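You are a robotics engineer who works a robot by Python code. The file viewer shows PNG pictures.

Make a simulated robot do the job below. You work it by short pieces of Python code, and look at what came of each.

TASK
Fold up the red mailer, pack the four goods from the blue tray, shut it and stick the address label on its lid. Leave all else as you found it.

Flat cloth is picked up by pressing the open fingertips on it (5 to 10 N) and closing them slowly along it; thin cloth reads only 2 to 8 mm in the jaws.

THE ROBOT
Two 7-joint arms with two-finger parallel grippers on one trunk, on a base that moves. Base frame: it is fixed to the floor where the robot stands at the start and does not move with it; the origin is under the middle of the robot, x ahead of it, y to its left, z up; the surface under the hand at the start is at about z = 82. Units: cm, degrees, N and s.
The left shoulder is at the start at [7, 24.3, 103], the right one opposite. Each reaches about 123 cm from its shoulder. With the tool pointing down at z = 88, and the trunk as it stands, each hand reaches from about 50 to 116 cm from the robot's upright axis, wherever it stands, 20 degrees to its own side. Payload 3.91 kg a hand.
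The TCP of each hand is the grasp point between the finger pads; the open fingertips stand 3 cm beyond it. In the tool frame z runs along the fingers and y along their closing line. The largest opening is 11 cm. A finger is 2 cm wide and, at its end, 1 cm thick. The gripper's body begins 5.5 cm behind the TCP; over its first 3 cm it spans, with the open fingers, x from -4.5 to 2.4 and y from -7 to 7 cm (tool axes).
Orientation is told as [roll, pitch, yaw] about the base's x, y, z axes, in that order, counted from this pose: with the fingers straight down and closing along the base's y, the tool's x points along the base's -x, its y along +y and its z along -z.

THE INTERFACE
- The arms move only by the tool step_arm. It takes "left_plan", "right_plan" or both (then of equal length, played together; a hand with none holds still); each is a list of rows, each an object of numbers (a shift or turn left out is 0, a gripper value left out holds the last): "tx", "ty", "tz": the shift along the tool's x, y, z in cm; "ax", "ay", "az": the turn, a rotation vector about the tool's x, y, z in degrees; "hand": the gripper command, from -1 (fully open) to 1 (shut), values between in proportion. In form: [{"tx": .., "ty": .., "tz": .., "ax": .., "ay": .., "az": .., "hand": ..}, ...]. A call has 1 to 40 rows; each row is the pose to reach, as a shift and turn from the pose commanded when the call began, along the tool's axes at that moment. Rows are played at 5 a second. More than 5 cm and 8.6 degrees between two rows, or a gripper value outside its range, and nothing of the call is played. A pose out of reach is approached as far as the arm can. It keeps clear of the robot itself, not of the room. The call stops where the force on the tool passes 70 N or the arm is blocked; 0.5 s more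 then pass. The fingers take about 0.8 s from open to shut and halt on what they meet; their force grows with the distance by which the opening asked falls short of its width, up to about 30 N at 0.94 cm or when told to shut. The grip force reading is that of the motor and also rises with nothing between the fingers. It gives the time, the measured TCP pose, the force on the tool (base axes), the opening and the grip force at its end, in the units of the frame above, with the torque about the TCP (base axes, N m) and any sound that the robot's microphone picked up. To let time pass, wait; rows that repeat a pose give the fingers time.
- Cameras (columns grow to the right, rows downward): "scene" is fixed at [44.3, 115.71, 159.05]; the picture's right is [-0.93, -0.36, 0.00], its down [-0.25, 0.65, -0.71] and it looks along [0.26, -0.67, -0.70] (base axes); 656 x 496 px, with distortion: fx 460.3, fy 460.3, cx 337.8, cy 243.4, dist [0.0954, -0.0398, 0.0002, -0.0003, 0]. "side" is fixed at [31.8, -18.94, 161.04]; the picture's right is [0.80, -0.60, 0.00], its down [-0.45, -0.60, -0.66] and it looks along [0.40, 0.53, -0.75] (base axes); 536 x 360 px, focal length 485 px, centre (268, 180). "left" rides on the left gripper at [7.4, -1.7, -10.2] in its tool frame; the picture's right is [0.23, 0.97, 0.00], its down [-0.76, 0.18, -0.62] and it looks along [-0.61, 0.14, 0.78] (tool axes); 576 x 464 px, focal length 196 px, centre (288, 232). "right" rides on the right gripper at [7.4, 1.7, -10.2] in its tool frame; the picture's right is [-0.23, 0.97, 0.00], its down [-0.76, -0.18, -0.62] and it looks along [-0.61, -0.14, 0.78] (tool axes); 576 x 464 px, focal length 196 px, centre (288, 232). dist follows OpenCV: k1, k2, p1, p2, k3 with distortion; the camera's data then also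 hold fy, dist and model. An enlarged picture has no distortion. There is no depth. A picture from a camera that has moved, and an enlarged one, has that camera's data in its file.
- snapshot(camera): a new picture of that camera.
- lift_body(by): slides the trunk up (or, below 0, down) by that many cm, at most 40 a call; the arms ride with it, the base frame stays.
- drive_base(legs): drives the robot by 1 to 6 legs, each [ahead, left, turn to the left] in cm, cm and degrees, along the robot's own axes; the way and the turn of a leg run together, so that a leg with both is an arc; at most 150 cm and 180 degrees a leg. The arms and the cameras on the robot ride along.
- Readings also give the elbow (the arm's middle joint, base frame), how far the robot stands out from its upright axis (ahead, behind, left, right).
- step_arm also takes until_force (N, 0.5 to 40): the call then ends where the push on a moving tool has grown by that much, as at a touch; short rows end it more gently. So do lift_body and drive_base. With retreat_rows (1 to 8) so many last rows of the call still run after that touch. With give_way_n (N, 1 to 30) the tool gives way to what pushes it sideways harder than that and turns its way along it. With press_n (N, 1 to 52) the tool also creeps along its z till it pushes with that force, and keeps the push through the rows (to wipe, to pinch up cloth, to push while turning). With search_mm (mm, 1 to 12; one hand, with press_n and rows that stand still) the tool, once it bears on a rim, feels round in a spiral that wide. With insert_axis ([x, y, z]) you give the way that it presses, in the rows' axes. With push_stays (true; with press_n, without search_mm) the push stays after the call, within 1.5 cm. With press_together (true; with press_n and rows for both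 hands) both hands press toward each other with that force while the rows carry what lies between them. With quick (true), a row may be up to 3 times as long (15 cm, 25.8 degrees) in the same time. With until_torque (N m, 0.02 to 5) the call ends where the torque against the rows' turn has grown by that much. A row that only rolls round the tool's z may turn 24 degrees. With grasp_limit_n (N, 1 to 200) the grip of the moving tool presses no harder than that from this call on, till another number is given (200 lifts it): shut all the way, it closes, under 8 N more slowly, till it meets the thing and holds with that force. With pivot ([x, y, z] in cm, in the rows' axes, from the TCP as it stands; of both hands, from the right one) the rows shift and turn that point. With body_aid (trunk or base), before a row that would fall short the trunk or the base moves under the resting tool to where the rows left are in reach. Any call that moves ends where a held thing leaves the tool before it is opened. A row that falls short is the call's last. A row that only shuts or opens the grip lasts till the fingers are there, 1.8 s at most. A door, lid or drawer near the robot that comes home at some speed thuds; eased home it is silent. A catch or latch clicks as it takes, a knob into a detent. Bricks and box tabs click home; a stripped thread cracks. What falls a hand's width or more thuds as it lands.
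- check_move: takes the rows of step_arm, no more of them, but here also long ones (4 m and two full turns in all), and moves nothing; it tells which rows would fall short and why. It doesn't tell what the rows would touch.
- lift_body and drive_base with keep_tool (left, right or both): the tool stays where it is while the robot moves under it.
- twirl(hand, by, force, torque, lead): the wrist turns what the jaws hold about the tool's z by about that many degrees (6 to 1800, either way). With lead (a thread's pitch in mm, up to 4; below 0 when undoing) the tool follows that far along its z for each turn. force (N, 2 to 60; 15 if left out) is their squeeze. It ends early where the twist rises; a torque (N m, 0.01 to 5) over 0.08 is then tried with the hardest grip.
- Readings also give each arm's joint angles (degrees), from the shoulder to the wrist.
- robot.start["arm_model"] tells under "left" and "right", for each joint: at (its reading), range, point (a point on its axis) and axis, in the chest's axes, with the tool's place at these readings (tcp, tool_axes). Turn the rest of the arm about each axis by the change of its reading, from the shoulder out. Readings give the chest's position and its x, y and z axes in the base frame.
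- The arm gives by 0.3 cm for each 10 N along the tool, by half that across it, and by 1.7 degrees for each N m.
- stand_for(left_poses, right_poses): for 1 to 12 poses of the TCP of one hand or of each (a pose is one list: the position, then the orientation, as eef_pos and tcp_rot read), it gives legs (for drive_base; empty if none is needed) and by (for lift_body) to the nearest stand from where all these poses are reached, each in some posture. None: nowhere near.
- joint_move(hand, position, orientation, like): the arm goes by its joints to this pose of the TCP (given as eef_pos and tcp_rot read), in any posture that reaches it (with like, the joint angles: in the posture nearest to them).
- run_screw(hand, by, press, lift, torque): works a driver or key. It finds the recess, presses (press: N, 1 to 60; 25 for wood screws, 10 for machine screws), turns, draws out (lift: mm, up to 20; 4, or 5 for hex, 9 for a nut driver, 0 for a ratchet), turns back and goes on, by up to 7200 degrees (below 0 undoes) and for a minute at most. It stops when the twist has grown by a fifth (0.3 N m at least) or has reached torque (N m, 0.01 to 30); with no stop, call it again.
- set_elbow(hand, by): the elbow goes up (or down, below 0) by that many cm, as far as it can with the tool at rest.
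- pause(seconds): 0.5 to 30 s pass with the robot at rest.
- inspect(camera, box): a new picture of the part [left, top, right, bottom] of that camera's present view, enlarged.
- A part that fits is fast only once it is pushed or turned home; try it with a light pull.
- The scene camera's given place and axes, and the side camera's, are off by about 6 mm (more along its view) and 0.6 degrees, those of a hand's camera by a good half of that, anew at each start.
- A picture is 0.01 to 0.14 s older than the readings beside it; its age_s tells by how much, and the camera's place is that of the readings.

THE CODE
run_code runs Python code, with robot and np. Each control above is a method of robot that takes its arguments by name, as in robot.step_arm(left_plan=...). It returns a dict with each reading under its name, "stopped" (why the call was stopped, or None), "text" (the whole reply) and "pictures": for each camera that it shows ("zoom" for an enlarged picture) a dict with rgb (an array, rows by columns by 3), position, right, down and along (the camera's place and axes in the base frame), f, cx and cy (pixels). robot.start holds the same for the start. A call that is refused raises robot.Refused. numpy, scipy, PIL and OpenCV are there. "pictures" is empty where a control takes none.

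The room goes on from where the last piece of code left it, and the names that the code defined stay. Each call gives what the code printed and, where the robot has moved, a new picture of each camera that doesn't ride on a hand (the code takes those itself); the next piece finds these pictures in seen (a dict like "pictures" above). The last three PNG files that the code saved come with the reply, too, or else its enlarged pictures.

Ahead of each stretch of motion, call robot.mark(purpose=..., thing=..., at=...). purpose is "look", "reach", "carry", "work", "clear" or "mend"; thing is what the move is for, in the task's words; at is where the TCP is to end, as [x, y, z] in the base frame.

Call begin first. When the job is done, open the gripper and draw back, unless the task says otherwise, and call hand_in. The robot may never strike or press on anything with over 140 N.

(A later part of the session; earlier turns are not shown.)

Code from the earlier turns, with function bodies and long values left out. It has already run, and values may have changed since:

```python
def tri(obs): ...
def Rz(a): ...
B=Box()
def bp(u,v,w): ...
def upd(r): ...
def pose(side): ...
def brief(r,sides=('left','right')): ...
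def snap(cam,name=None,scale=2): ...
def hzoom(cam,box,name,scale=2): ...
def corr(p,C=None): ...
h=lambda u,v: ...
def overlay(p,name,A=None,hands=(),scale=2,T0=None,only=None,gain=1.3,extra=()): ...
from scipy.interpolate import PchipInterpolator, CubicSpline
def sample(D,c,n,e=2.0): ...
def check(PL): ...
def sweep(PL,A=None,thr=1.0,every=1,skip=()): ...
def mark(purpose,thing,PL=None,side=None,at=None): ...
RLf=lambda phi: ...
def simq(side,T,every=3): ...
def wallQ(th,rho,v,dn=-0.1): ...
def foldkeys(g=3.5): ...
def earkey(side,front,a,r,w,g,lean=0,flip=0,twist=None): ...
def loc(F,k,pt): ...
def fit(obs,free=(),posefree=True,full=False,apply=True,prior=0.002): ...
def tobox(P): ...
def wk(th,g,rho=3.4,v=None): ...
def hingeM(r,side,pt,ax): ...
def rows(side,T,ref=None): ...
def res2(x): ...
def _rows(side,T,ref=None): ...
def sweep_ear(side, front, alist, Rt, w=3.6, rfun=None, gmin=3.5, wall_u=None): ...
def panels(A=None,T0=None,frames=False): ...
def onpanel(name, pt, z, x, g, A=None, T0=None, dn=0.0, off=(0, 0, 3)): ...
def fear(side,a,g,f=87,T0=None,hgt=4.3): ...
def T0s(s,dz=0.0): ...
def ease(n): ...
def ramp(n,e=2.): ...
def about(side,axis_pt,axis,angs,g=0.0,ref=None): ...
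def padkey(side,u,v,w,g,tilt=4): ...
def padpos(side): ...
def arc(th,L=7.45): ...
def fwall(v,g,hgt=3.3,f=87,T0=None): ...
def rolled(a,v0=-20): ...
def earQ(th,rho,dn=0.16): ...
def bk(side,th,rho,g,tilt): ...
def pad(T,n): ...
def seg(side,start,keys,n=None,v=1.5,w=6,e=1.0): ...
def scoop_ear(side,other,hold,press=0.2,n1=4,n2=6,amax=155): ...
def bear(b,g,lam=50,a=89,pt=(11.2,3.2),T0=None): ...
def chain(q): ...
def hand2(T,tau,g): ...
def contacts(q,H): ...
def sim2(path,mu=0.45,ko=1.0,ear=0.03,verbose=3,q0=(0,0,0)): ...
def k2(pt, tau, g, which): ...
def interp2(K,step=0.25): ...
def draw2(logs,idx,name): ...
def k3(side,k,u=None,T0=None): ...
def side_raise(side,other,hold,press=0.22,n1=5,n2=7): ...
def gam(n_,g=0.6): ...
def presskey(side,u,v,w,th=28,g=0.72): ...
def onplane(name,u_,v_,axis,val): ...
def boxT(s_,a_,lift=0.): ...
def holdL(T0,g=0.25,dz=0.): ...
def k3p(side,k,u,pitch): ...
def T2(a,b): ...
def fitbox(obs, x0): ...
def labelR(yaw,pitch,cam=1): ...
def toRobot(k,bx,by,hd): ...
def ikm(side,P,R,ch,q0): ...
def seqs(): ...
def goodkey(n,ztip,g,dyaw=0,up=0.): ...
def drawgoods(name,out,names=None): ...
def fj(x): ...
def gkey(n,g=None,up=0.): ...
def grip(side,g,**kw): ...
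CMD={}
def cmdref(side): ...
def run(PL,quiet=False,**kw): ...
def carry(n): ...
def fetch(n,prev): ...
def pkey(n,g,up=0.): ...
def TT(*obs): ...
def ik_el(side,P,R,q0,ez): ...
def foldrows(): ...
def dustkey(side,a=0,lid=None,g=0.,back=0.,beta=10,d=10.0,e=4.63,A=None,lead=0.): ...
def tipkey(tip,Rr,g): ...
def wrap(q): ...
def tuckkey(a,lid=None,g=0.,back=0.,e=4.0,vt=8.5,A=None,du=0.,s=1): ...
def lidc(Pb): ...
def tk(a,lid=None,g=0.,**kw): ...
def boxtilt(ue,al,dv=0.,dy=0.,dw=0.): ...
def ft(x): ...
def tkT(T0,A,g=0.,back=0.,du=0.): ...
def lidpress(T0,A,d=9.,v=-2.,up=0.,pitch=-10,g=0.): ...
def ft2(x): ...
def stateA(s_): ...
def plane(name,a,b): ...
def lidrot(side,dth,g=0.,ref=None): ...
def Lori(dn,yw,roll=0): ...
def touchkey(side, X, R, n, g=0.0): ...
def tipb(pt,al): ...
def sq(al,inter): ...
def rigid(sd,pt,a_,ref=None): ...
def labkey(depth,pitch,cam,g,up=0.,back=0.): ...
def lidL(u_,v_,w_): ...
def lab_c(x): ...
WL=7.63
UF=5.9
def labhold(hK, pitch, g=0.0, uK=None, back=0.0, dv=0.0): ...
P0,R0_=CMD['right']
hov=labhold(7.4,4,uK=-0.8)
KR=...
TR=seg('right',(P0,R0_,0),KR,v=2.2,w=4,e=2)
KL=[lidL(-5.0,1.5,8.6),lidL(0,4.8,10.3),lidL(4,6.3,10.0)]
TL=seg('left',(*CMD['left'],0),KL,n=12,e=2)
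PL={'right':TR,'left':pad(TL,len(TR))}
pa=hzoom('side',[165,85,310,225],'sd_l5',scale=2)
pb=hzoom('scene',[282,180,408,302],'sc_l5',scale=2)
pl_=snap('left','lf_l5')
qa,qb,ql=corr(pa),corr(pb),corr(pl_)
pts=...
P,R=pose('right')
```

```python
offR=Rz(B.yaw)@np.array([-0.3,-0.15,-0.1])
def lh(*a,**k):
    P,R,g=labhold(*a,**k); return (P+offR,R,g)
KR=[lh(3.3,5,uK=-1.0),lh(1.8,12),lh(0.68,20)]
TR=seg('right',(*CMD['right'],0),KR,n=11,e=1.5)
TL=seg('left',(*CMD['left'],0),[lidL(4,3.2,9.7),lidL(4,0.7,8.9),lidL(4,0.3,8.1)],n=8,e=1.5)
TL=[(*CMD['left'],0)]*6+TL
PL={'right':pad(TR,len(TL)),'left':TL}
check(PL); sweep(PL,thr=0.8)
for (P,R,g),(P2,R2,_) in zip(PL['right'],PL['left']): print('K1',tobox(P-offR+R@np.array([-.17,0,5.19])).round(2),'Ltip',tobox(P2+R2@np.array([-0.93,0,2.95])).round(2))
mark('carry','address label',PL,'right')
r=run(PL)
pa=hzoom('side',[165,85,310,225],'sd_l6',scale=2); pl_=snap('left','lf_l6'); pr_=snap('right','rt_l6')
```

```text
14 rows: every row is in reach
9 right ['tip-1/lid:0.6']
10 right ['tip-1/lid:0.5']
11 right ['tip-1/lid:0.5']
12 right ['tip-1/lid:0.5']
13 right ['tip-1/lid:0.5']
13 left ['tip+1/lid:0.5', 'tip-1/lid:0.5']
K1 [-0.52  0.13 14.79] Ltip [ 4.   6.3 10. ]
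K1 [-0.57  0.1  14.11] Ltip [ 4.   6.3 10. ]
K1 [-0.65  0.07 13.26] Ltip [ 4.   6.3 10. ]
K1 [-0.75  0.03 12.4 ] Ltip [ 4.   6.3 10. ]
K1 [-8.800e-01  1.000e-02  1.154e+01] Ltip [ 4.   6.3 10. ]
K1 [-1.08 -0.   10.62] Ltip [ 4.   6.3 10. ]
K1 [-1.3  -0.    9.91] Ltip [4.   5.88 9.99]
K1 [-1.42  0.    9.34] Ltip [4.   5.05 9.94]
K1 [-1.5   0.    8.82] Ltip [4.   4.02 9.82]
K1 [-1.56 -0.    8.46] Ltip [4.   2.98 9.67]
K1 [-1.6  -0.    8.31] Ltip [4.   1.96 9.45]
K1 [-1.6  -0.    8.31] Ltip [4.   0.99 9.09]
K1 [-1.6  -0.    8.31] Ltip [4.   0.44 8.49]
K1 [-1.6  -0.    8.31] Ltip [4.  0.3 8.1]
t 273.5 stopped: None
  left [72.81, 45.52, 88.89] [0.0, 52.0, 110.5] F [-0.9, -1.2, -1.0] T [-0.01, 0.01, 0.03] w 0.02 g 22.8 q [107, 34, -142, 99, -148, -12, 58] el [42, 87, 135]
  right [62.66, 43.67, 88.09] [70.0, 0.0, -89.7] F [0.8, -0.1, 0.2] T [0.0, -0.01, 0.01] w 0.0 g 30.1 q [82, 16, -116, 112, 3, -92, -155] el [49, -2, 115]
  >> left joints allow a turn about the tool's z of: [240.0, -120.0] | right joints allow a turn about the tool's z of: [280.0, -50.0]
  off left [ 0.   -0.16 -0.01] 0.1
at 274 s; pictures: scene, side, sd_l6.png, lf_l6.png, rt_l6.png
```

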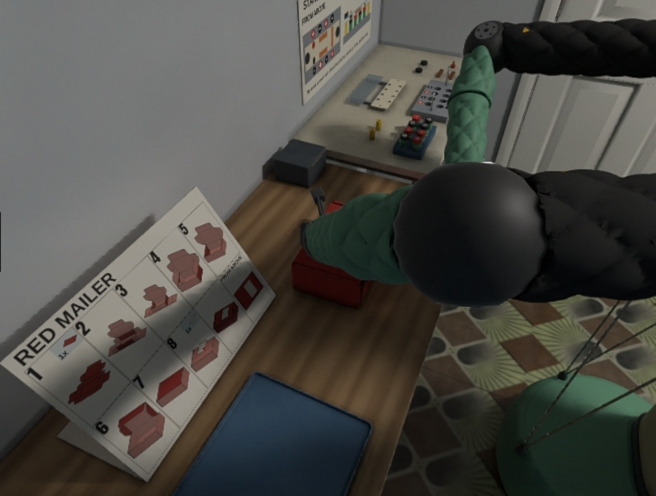

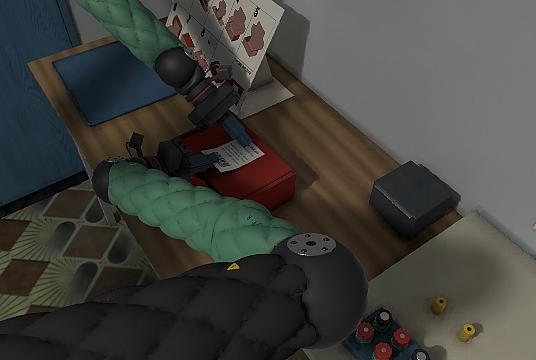

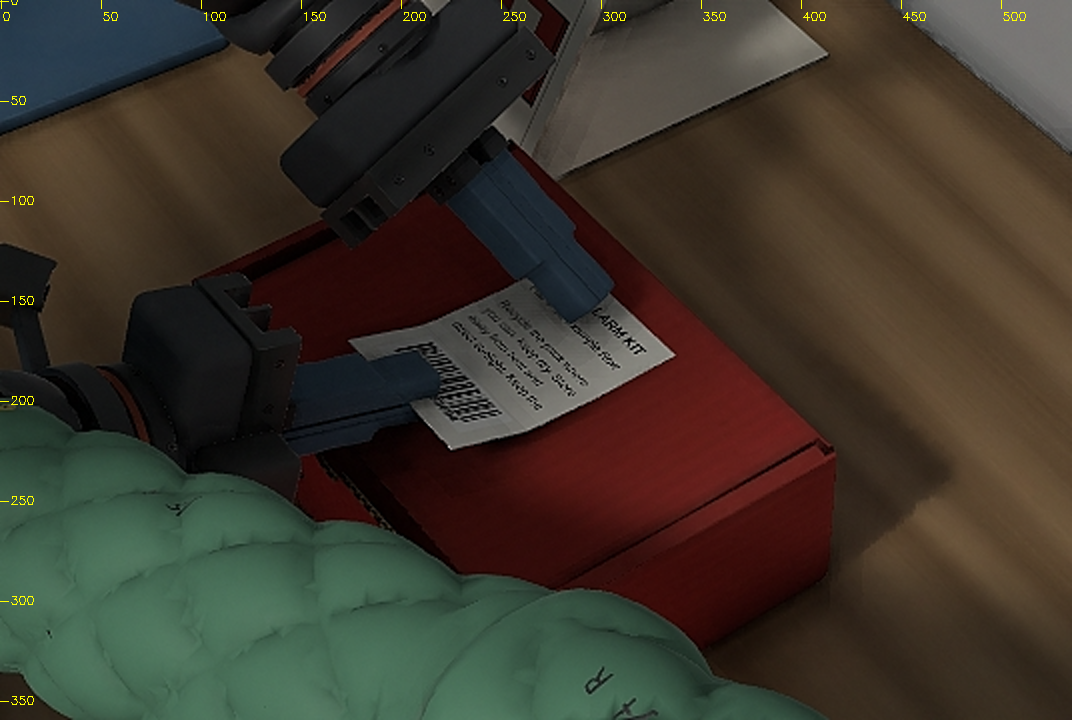

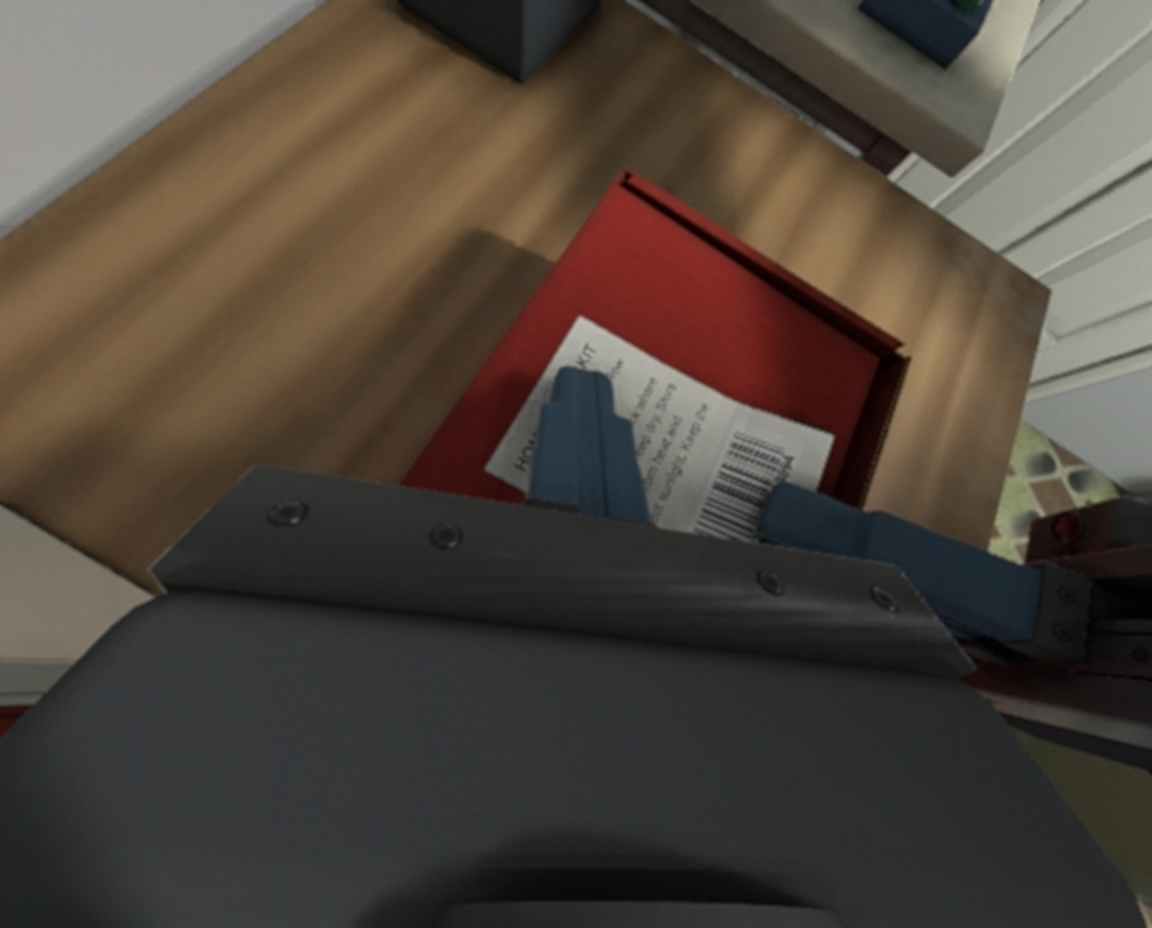

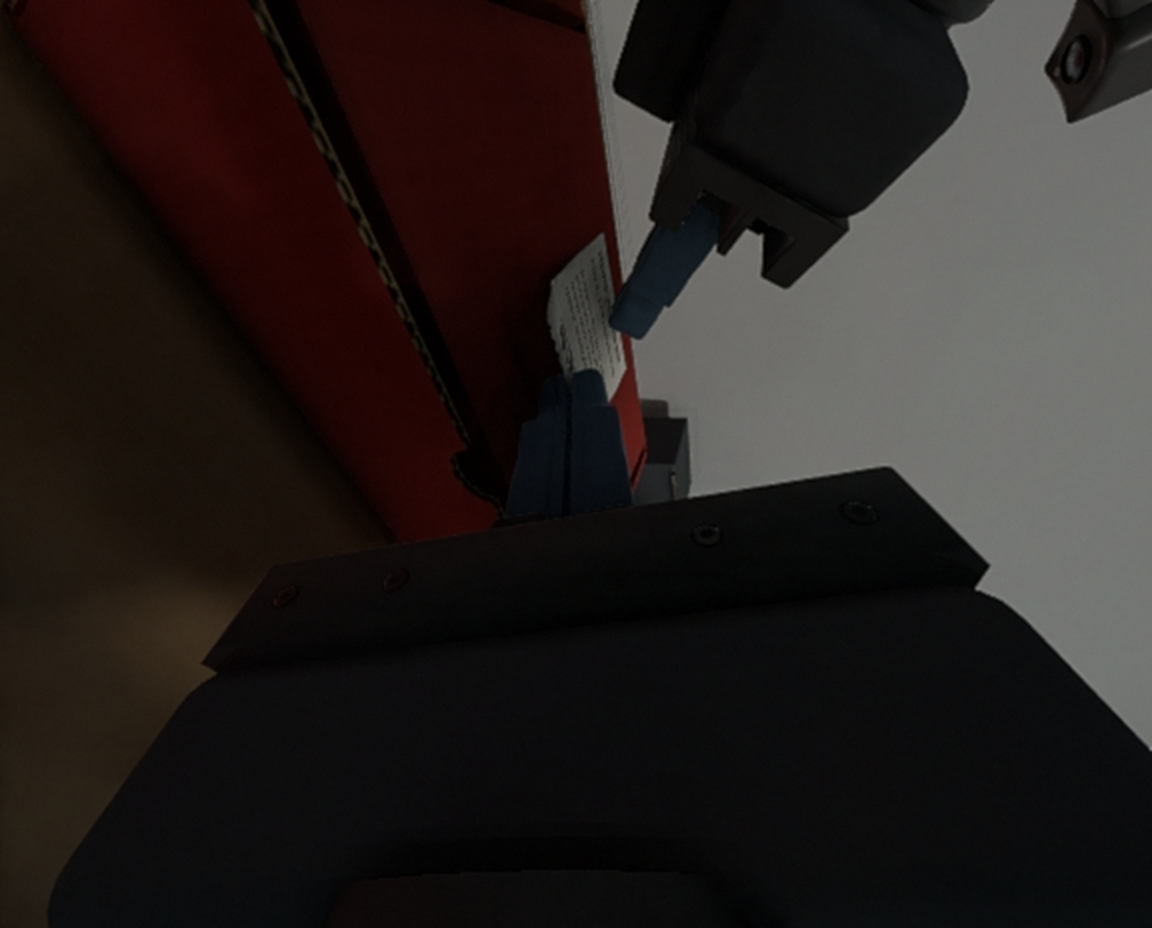

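```python
qa,ql,qr=corr(pa),corr(pl_),corr(pr_)
pts={'NL':((348,339),None,None),'NR':((451,449),(834,435),None),'FL':(None,(484,467),(603,234)),'FR':((676,355),(581,316),None),'K1R':((530,430),(742,404),None),'lidBR':((816,439),(620,184),None),'wallBR':((835,456),(630,171),None)}
for k,o in pts.items():
    ob=[(qq,*h(*a)) for qq,a in zip((qa,ql,qr),o) if a]
    if len(ob)>1:
        X,e=tri(ob); print(k,X.round(2),np.round(e,2),'box',tobox(X).round(2))
pa2=hzoom('side',[200,125,300,205],'sd_l6b',scale=2); pb=hzoom('scene',[282,190,408,312],'sc_l6',scale=2)
overlay(pa2,'ov_a',only=('lid','oR','oL','b')); overlay(pb,'ov_b',only=('lid','tuck','f','oR','oL','b'))
```

```text
NR [64.24 39.7  87.48] [0.09 0.09] box [-5.2  -3.98  9.23]
FL [75.3  47.36 85.91] [0.08 0.08] box [5.91 3.61 7.66]
FR [75.3  39.79 85.88] [0.01 0.01] box [ 5.86 -3.96  7.63]
K1R [67.76 39.69 86.28] [0.08 0.08] box [-1.69 -4.01  8.03]
lidBR [77.06 32.62 85.8 ] [0.01 0.01] box [  7.57 -11.13   7.55]
wallBR [77.09 31.49 85.71] [0.03 0.03] box [  7.59 -12.26   7.46]
at 274 s; pictures: sc_l6.png, ov_a.png, ov_b.png
```

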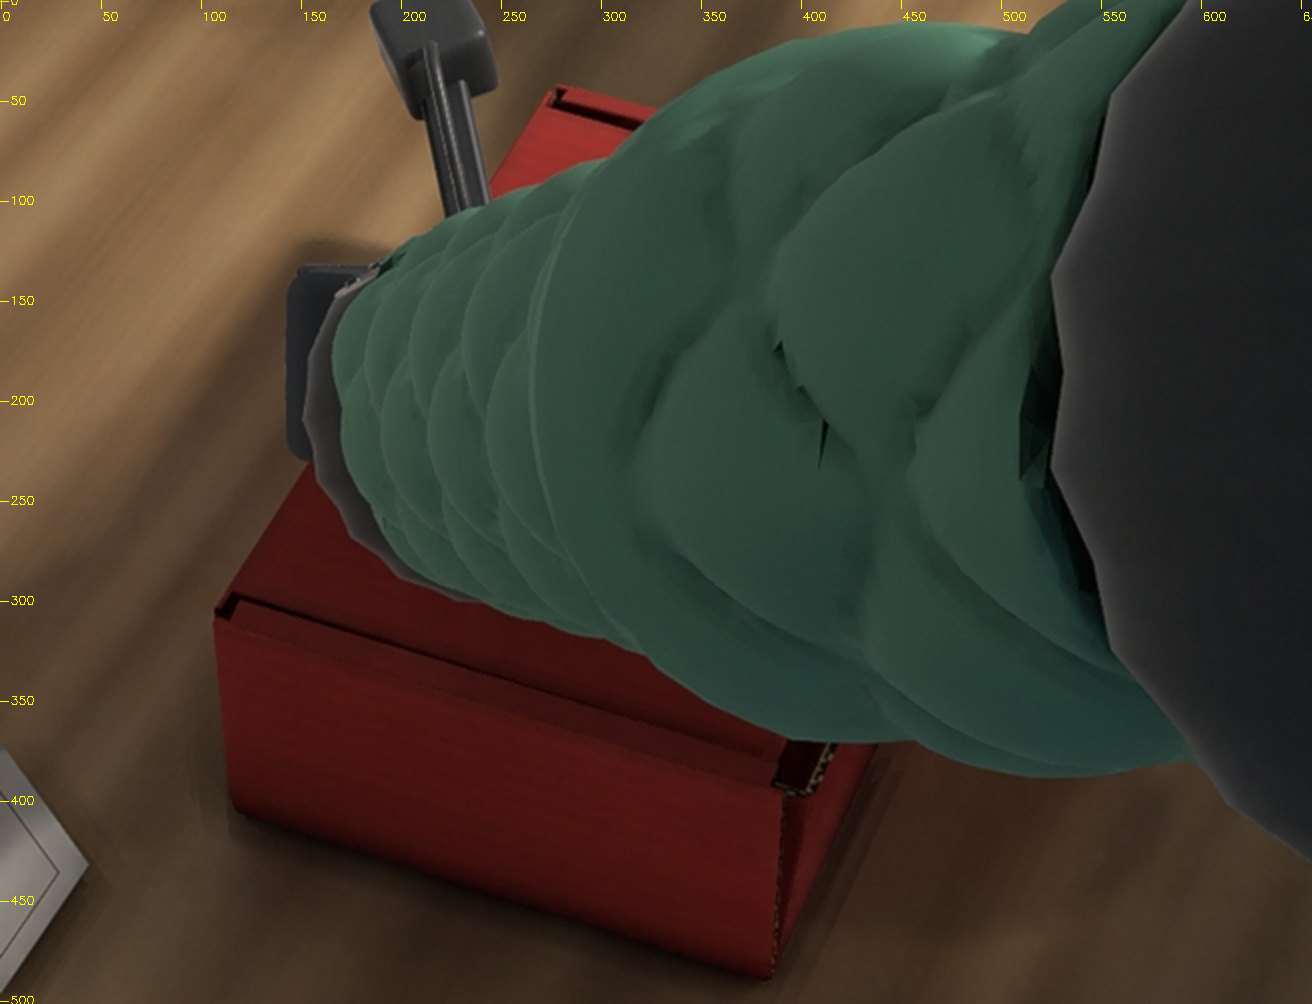

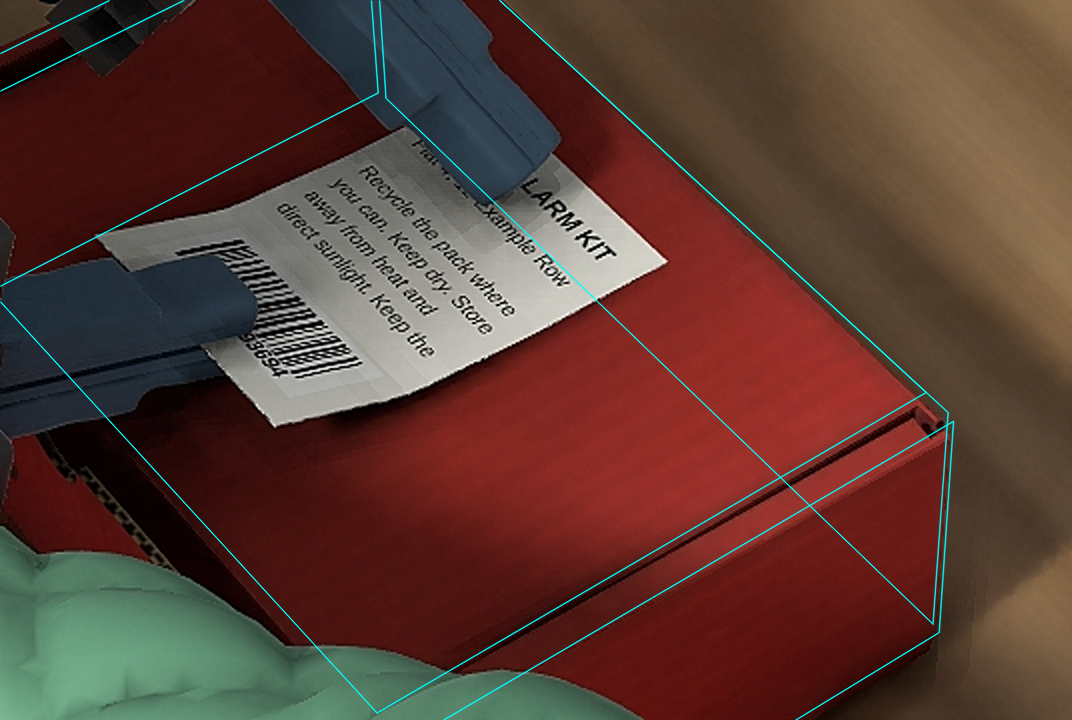

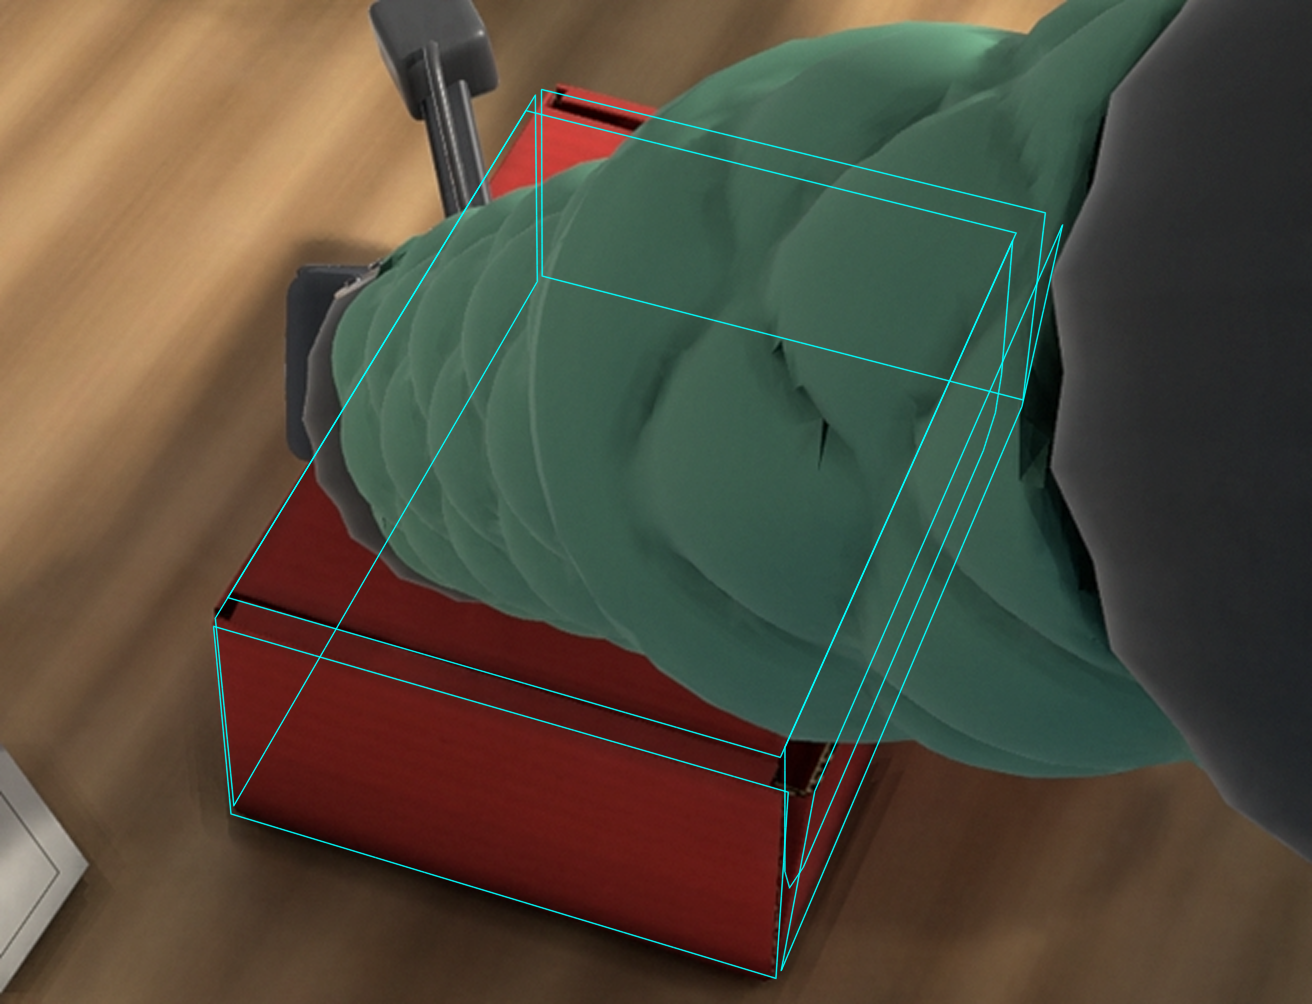

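```python
B.c=B.c+np.array([-0.12,-0.03,0])
def downax(side): 
    return [float(a) for a in cmdref(side)[1].T@np.array([0,0,-1.])]
P,R=CMD['left']; mark('work','address label',at=P+np.array([0,0,-0.6]))
r=upd(robot.step_arm(left_plan=[{'hand':1}]*5,press_n=6,insert_axis=downax('left'),push_stays=True)); CMD.pop('left',None); brief(r)
P,R=pose('left'); print('L tip',tobox(P+R@np.array([-0.93,0,2.95])).round(2))
# plan of the right hand's release
P0,R0_=CMD['right']; zt=R0_[:,2]; yt=R0_[:,1]; print('ytool',yt.round(2))
upn=yt*np.sign(yt[2])
def rsteady(u_,v_,w_,pitch=32,g=0.8):
    R=labelR(B.yaw,pitch,1); c_=R@np.array([0,-np.sign(R[2,1])*(g/2+0.93),2.95]); return (bp(u_,v_,w_)-c_,R,g)
T=[(P0+upn*0.15,R0_,0.5),(P0+upn*0.35,R0_,0.8),(P0+upn*0.35,R0_,0.8)]
K=[(P0+upn*0.35-zt*2.3,R0_,0.8),rsteady(-7.0,-3.0,9.0,27),rsteady(-6.0,-6.5,8.5),rsteady(-5.8,-7,7.85)]
T+=seg('right',T[-1],K,v=1.1,w=4,e=1.5)
PL={'right':T}; check(PL); sweep(PL,thr=0.4)
for P,R,g in T: print(tobox(P+R@np.array([0,0,3])).round(2),g)
```

```text
t 275.0 stopped: None
  left [72.77, 45.42, 88.54] [-0.1, 52.3, 110.4] F [0.3, 0.2, 6.2] T [-0.07, -0.05, -0.01] w 0.02 g 22.8 q [106, 34, -142, 99, -148, -12, 58] el [42, 87, 135]
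  right [62.65, 43.67, 88.06] [70.0, -0.1, -89.8] F [-0.6, -2.4, -0.5] T [-0.04, 0.05, 0.01] w 0.0 g 29.2 q [82, 16, -116, 112, 3, -92, -155] el [49, -2, 116]
  >> left joints allow a turn about the tool's z of: [240.0, -120.0] | left_mean force: [-0.02, 0.0, 4.27] | right_mean force: [0.24, -0.35, -0.14]
L tip [4.09 0.06 7.75]
ytool [0.34 0.   0.94]
14 rows: every row is in reach
13 right ['tip-1/lid:0.3']
[-3.79  0.05  9.1 ] 0.5
[-3.72  0.05  9.29] 0.8
[-3.72  0.05  9.29] 0.8
[-4.12  0.05  9.42] 0.8
[-4.94  0.05  9.69] 0.8
[-5.91  0.03 10.11] 0.8
[-6.15 -0.99 10.22] 0.8
[-6.28 -2.05 10.21] 0.8
[-6.35 -3.12 10.15] 0.8
[-6.19 -4.17 10.04] 0.8
[-5.83 -5.16  9.89] 0.8
[-5.41 -6.12  9.7 ] 0.8
[-5.14 -6.79  9.32] 0.8
[-5.05 -7.    8.95] 0.8
at 275 s; pictures: scene, side
```

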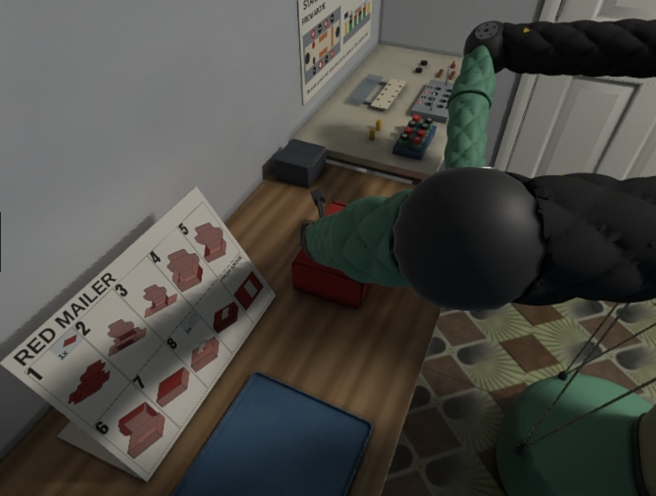

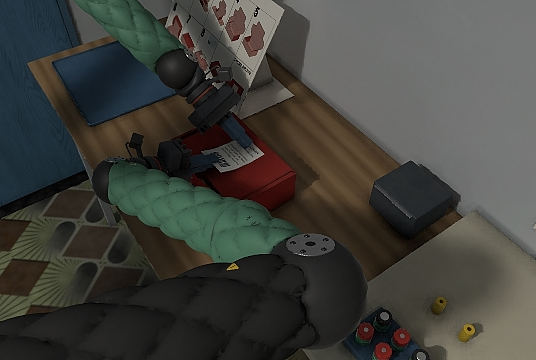

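```python
mark('clear','address label',PL)
r=run(PL)
pa=hzoom('side',[180,105,310,215],'sd_l7',scale=2); pl_=snap('left','lf_l7'); pr_=snap('right','rt_l7')
```

```text
t 278.1 stopped: None
  left [72.77, 45.44, 88.55] [-0.1, 52.3, 110.4] F [-0.6, -0.6, 5.8] T [-0.11, -0.03, 0.01] w 0.02 g 23.4 q [106, 34, -142, 99, -148, -12, 58] el [42, 87, 135]
  right [61.62, 36.47, 88.7] [57.8, -0.1, -89.6] F [-0.2, -0.5, 0.3] T [-0.01, 0.01, -0.01] w 0.79 g 0.0 q [84, 25, -114, 118, 14, -85, -159] el [47, -10, 118]
  >> right joints allow a turn about the tool's z of: [290.0, -50.0]
  off right [-0.13 -0.16 -0.09] 0.2
at 278 s; pictures: scene, side, sd_l7.png, lf_l7.png, rt_l7.png
```

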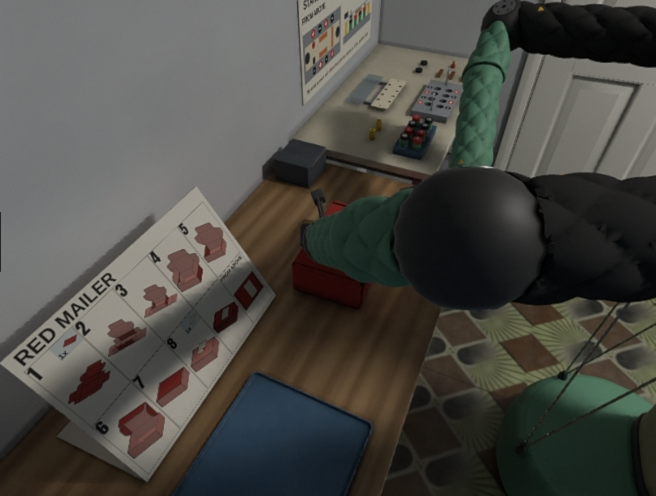

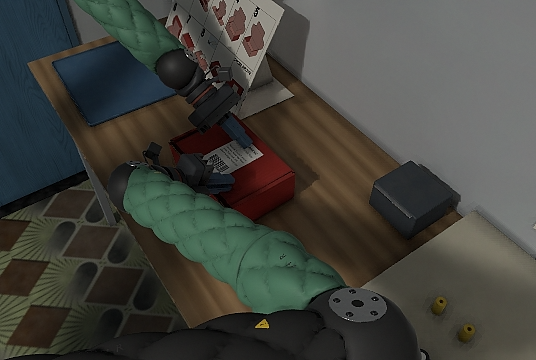

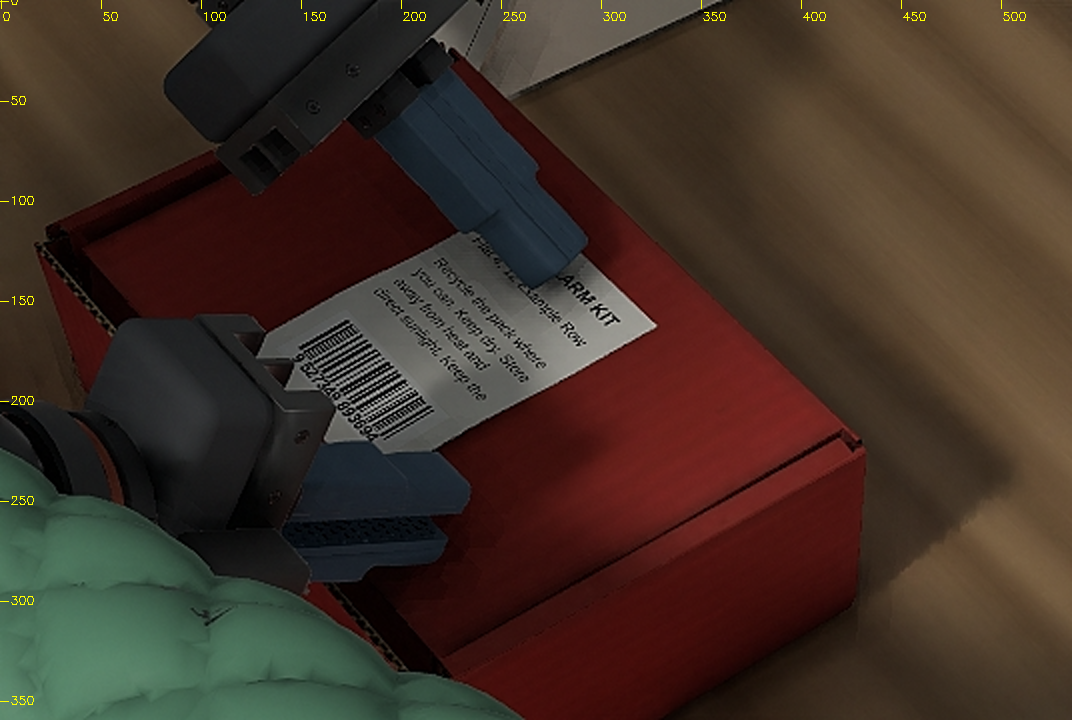

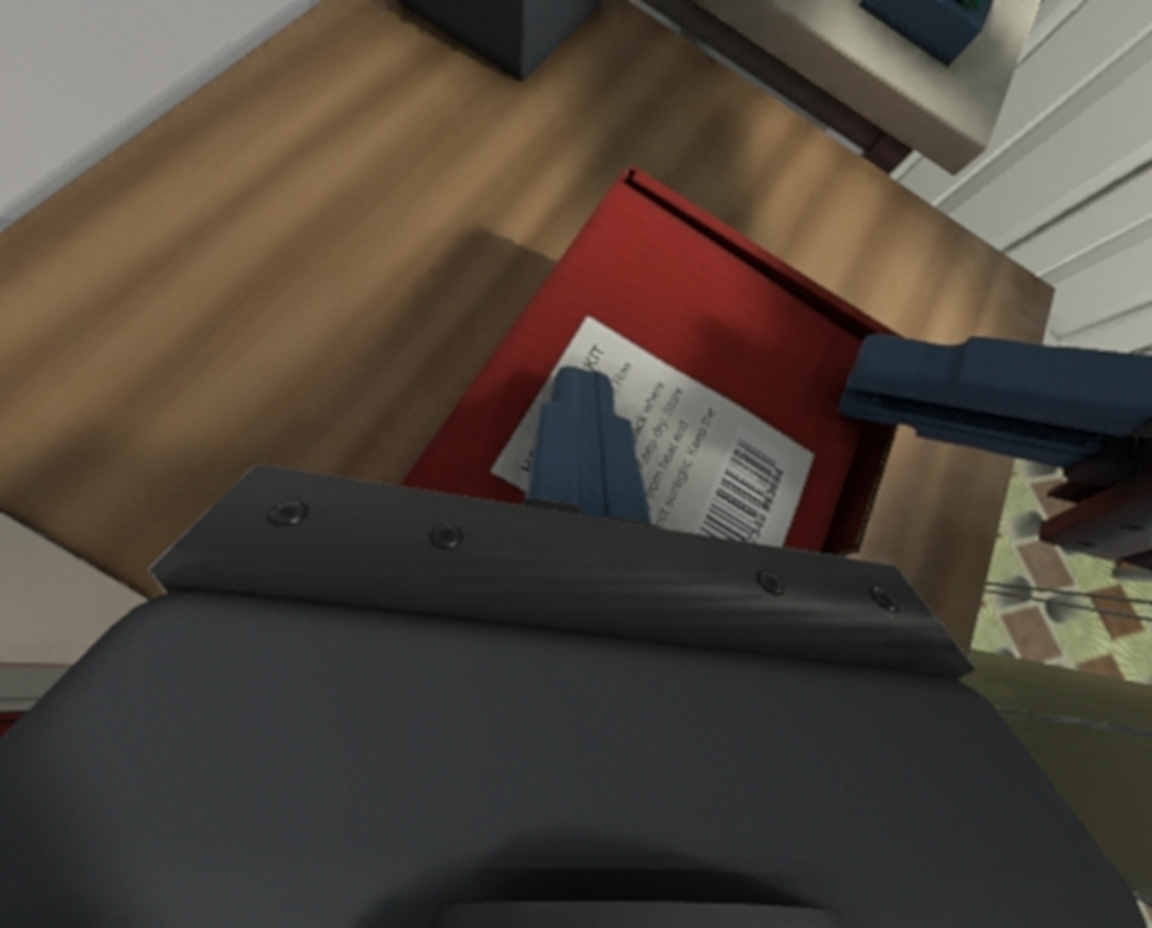

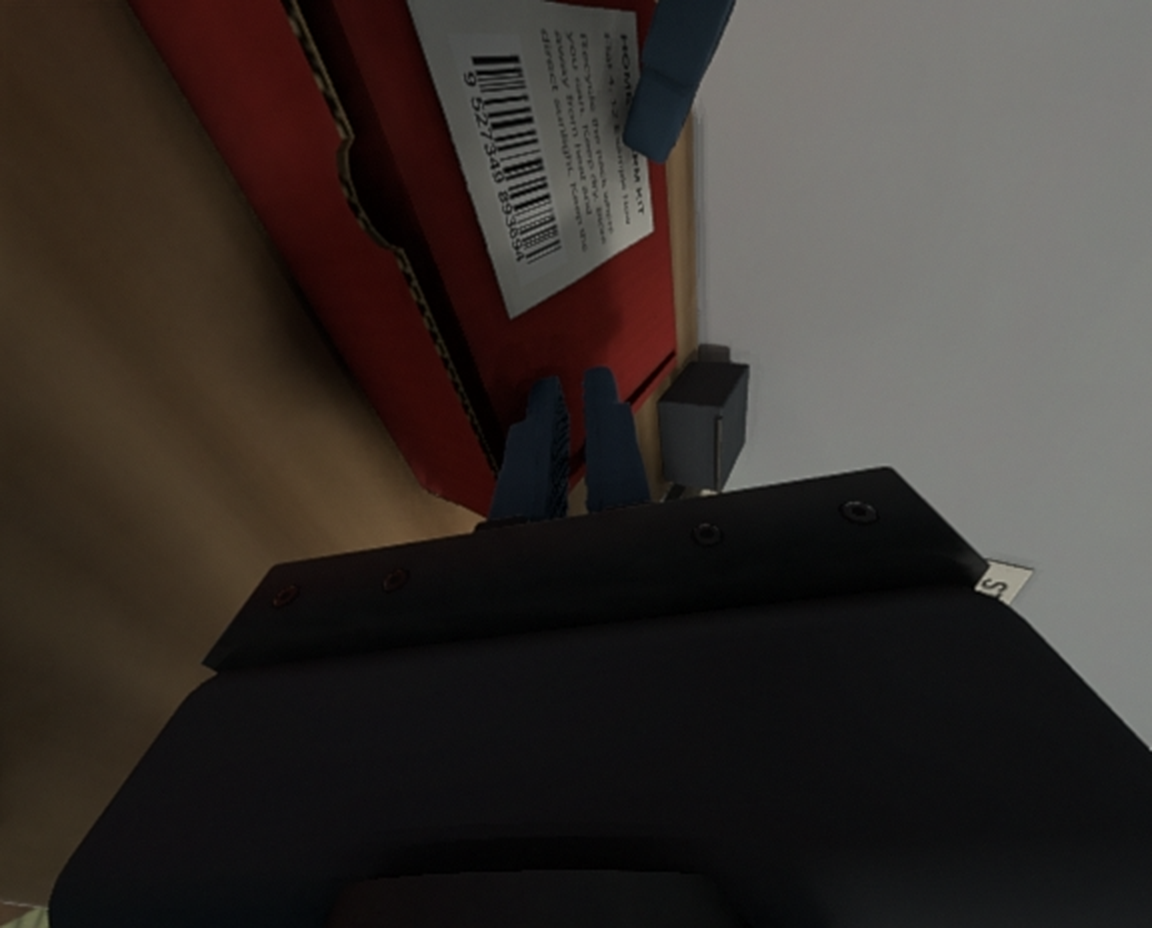

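```python
hv=1-2*0.8/11
print(rows('right',[(*CMD['right'],0.8)]))
P,R=CMD['right']; mark('work','red mailer',at=P+np.array([0,0,-0.5]))
r=upd(robot.step_arm(right_plan=[{'tx':0}]*6,press_n=7,insert_axis=downax('right'),push_stays=True)); CMD.pop('right',None); brief(r)
P,R=pose('right'); print('R corner',tobox(P+R@np.array([0,-1.33,2.95])).round(2))
pr_=snap('right','rt_l8'); pa=hzoom('side',[180,105,310,215],'sd_l8',scale=2)
```

```text
[{'tx': 0.0, 'ty': 0.0, 'tz': 0.0, 'ax': 0.0, 'ay': 0.0, 'az': 0.0}]
t 279.7 stopped: None
  left [72.72, 45.46, 88.54] [-0.1, 52.3, 110.4] F [0.0, -0.5, 5.3] T [-0.09, -0.05, -0.04] w 0.02 g 23.3 q [106, 34, -142, 99, -148, -12, 58] el [42, 87, 135]
  right [61.69, 36.51, 88.22] [58.1, -0.1, -89.7] F [-1.2, -3.5, 7.3] T [-0.07, -0.11, -0.04] w 0.71 g 0.1 q [84, 25, -114, 118, 13, -85, -159] el [47, -10, 118]
  >> right joints allow a turn about the tool's z of: [290.0, -50.0] | left_mean force: [-0.13, 0.11, 5.77] | right_mean force: [-0.04, -1.46, 3.58]
R corner [-5.86 -7.12  7.28]
at 280 s; pictures: scene, side, rt_l8.png, sd_l8.png
```

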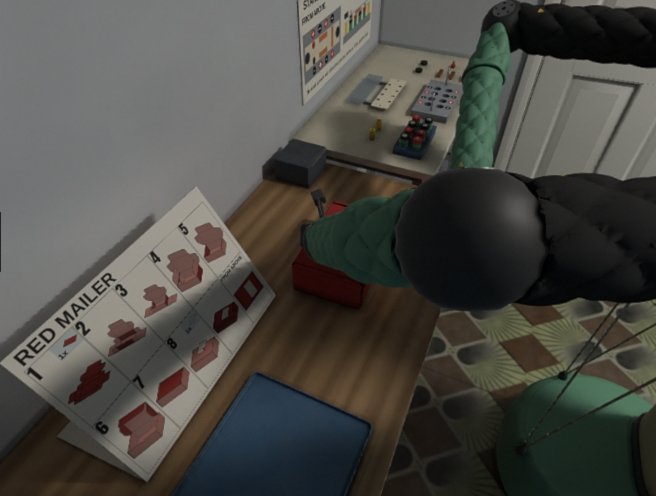

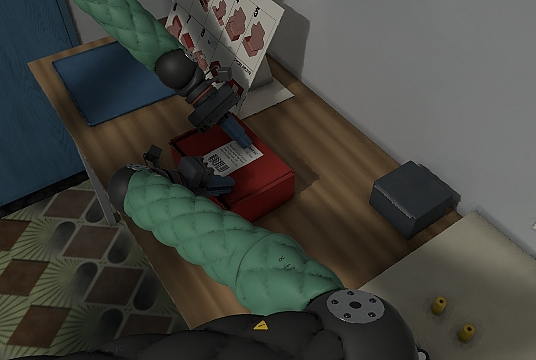

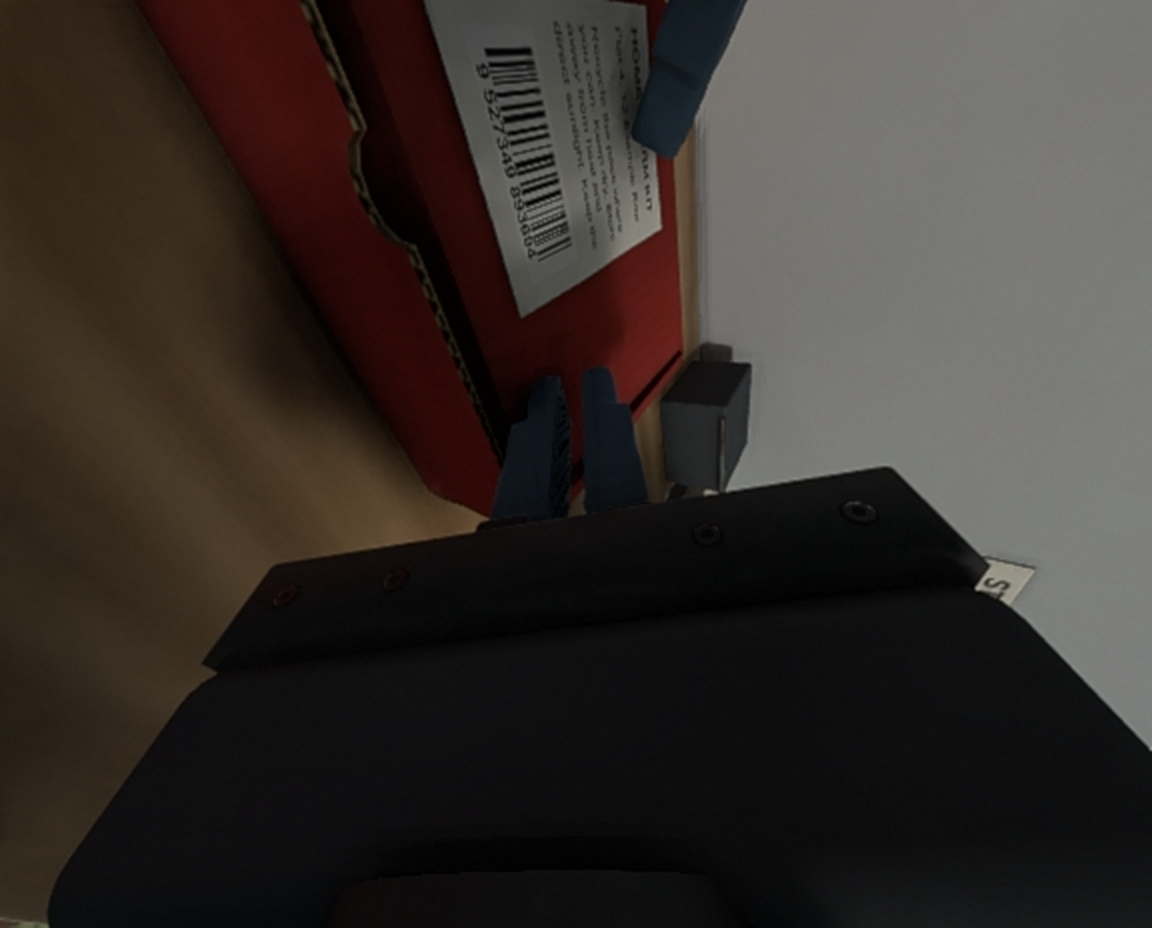

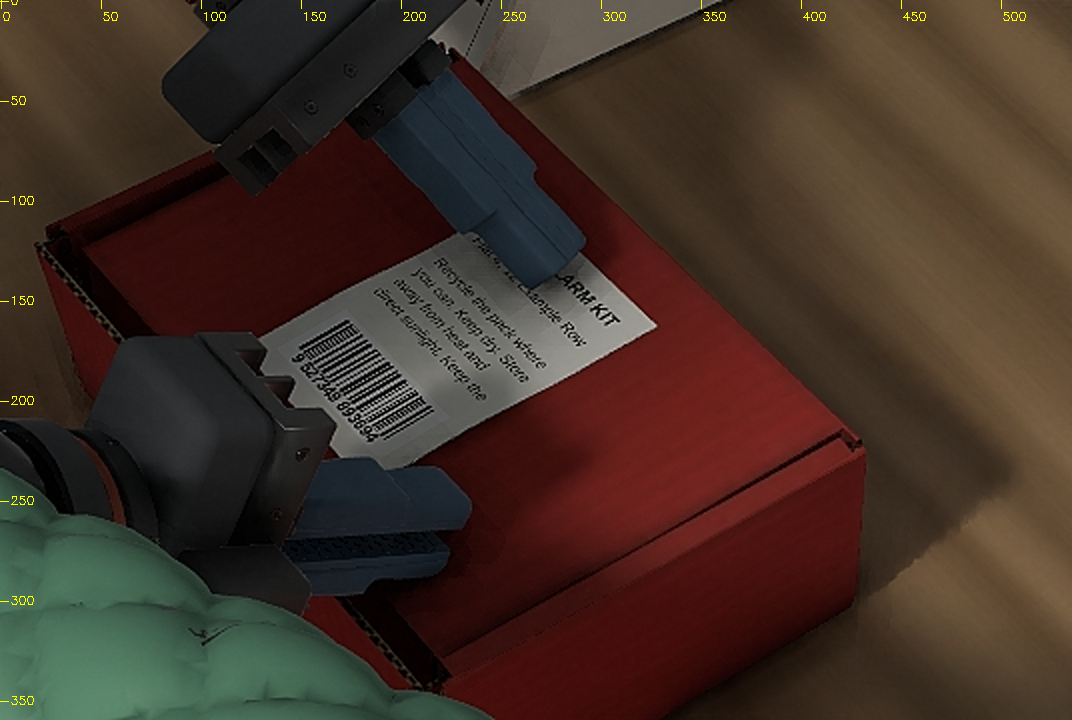

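```python
def rubrows(path,n,e=1.5):
    # path: list of (du,dv) from the present place, in the lid's plane
    pts=np.array([(0,0)]+list(path),float); d=np.r_[0,np.cumsum(np.linalg.norm(np.diff(pts,axis=0),axis=1))]
    f=PchipInterpolator(d,pts) if len(pts)>2 else (lambda s: np.outer(s/d[-1],pts[-1]))
    uv=f(ramp(n,e)*d[-1]); R=cmdref('left')[1]
    W=[Rz(B.yaw)@np.array([a,b,0.02*a]) for a,b in uv]
    return [dict(zip(('tx','ty','tz'),[float(x) for x in R.T@w_])) for w_ in W],W
rw,W=rubrows([(-3.8,-0.1)],6)
print(robot.check_move(left_plan=rw)['text'][:200])
mark('work','address label',at=pose('left')[0]+W[-1])
r=upd(robot.step_arm(left_plan=rw,press_n=5,insert_axis=downax('left'),push_stays=True)); CMD.pop('left',None); brief(r)
P,R=pose('left'); print('L tip',tobox(P+R@np.array([-0.93,0,2.95])).round(2))
pa=hzoom('side',[180,105,310,215],'sd_l9',scale=2)
```

```text
every row is in reach
t 281.2 stopped: None
  left [69.11, 45.35, 88.51] [-0.2, 52.1, 110.2] F [0.5, -0.3, 3.7] T [-0.07, -0.02, 0.0] w 0.02 g 23.7 q [106, 38, -140, 104, -148, -8, 55] el [41, 89, 134]
  right [61.66, 36.54, 88.23] [58.1, -0.1, -89.7] F [0.1, -1.4, 6.1] T [-0.08, -0.09, 0.0] w 0.74 g 0.0 q [84, 25, -114, 118, 13, -85, -159] el [47, -10, 118]
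  >> left joints allow a turn about the tool's z of: [240.0, -130.0]
L tip [0.43 0.02 7.71]
at 281 s; pictures: scene, side, sd_l9.png
```

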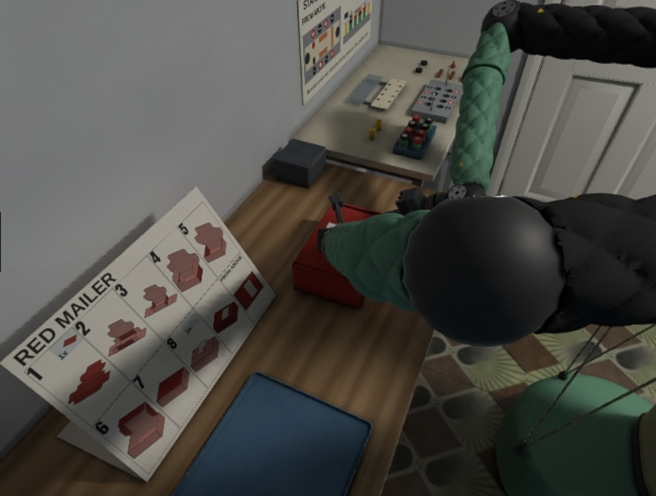

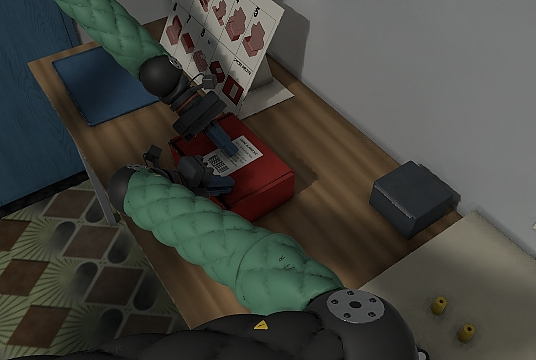

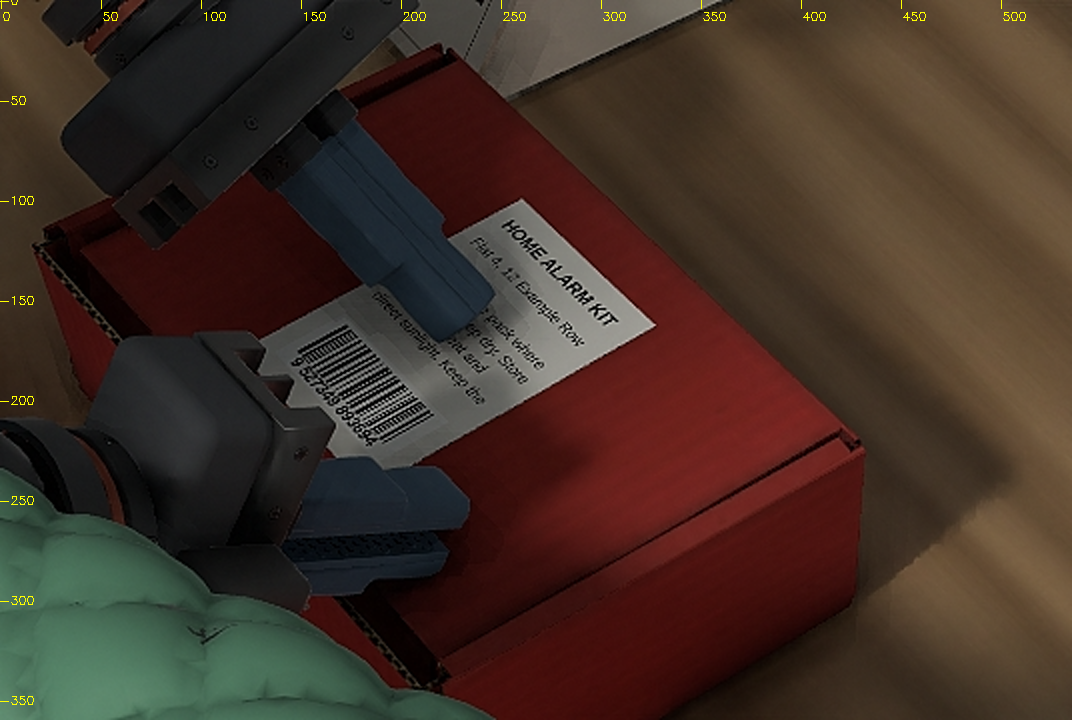

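```python
u0,v0=0.43,0.02
path=[(-3.3,0.0),(-4.0,1.0),(-3.2,2.2),(0.3,2.3),(3.9,2.2),(4.7,0.9),(4.7,-1.2),(3.9,-2.4),(0.3,-2.5),(-4.0,-2.5)]
rw,W=rubrows([(a-u0,b-v0) for a,b in path],27)
P,R=pose('left'); T=[(P+w_,R,0) for w_ in W]
print(robot.check_move(left_plan=rw)['text'][:300]); sweep({'left':T},thr=1.0,skip=('lid',))
print([tobox(t[0]+R@np.array([-0.93,0,2.95]))[:2].round(1).tolist() for t in T])
```

```text
every row is in reach
24 left ['tip+1/other tip+1:2.4']
25 left ['tip+1/other tip+1:2.2']
26 left ['tip+1/other tip+1:2.1', 'tip+1/other tip-1:2.5']
[[-0.1, 0.0], [-1.1, 0.0], [-2.1, 0.0], [-3.0, 0.0], [-3.8, 0.4], [-3.9, 1.5], [-3.2, 2.2], [-2.3, 2.3], [-1.2, 2.3], [-0.0, 2.3], [1.1, 2.3], [2.2, 2.3], [3.3, 2.2], [4.1, 2.1], [4.7, 1.1], [4.7, 0.1], [4.7, -1.0], [4.4, -2.0], [3.6, -2.4], [2.6, -2.5], [1.5, -2.5], [0.4, -2.5], [-0.7, -2.5], [-1.7, -2.5], [-2.8, -2.5], [-3.6, -2.5], [-4.0, -2.5]]
at 281 s; pictures: scene, side
```

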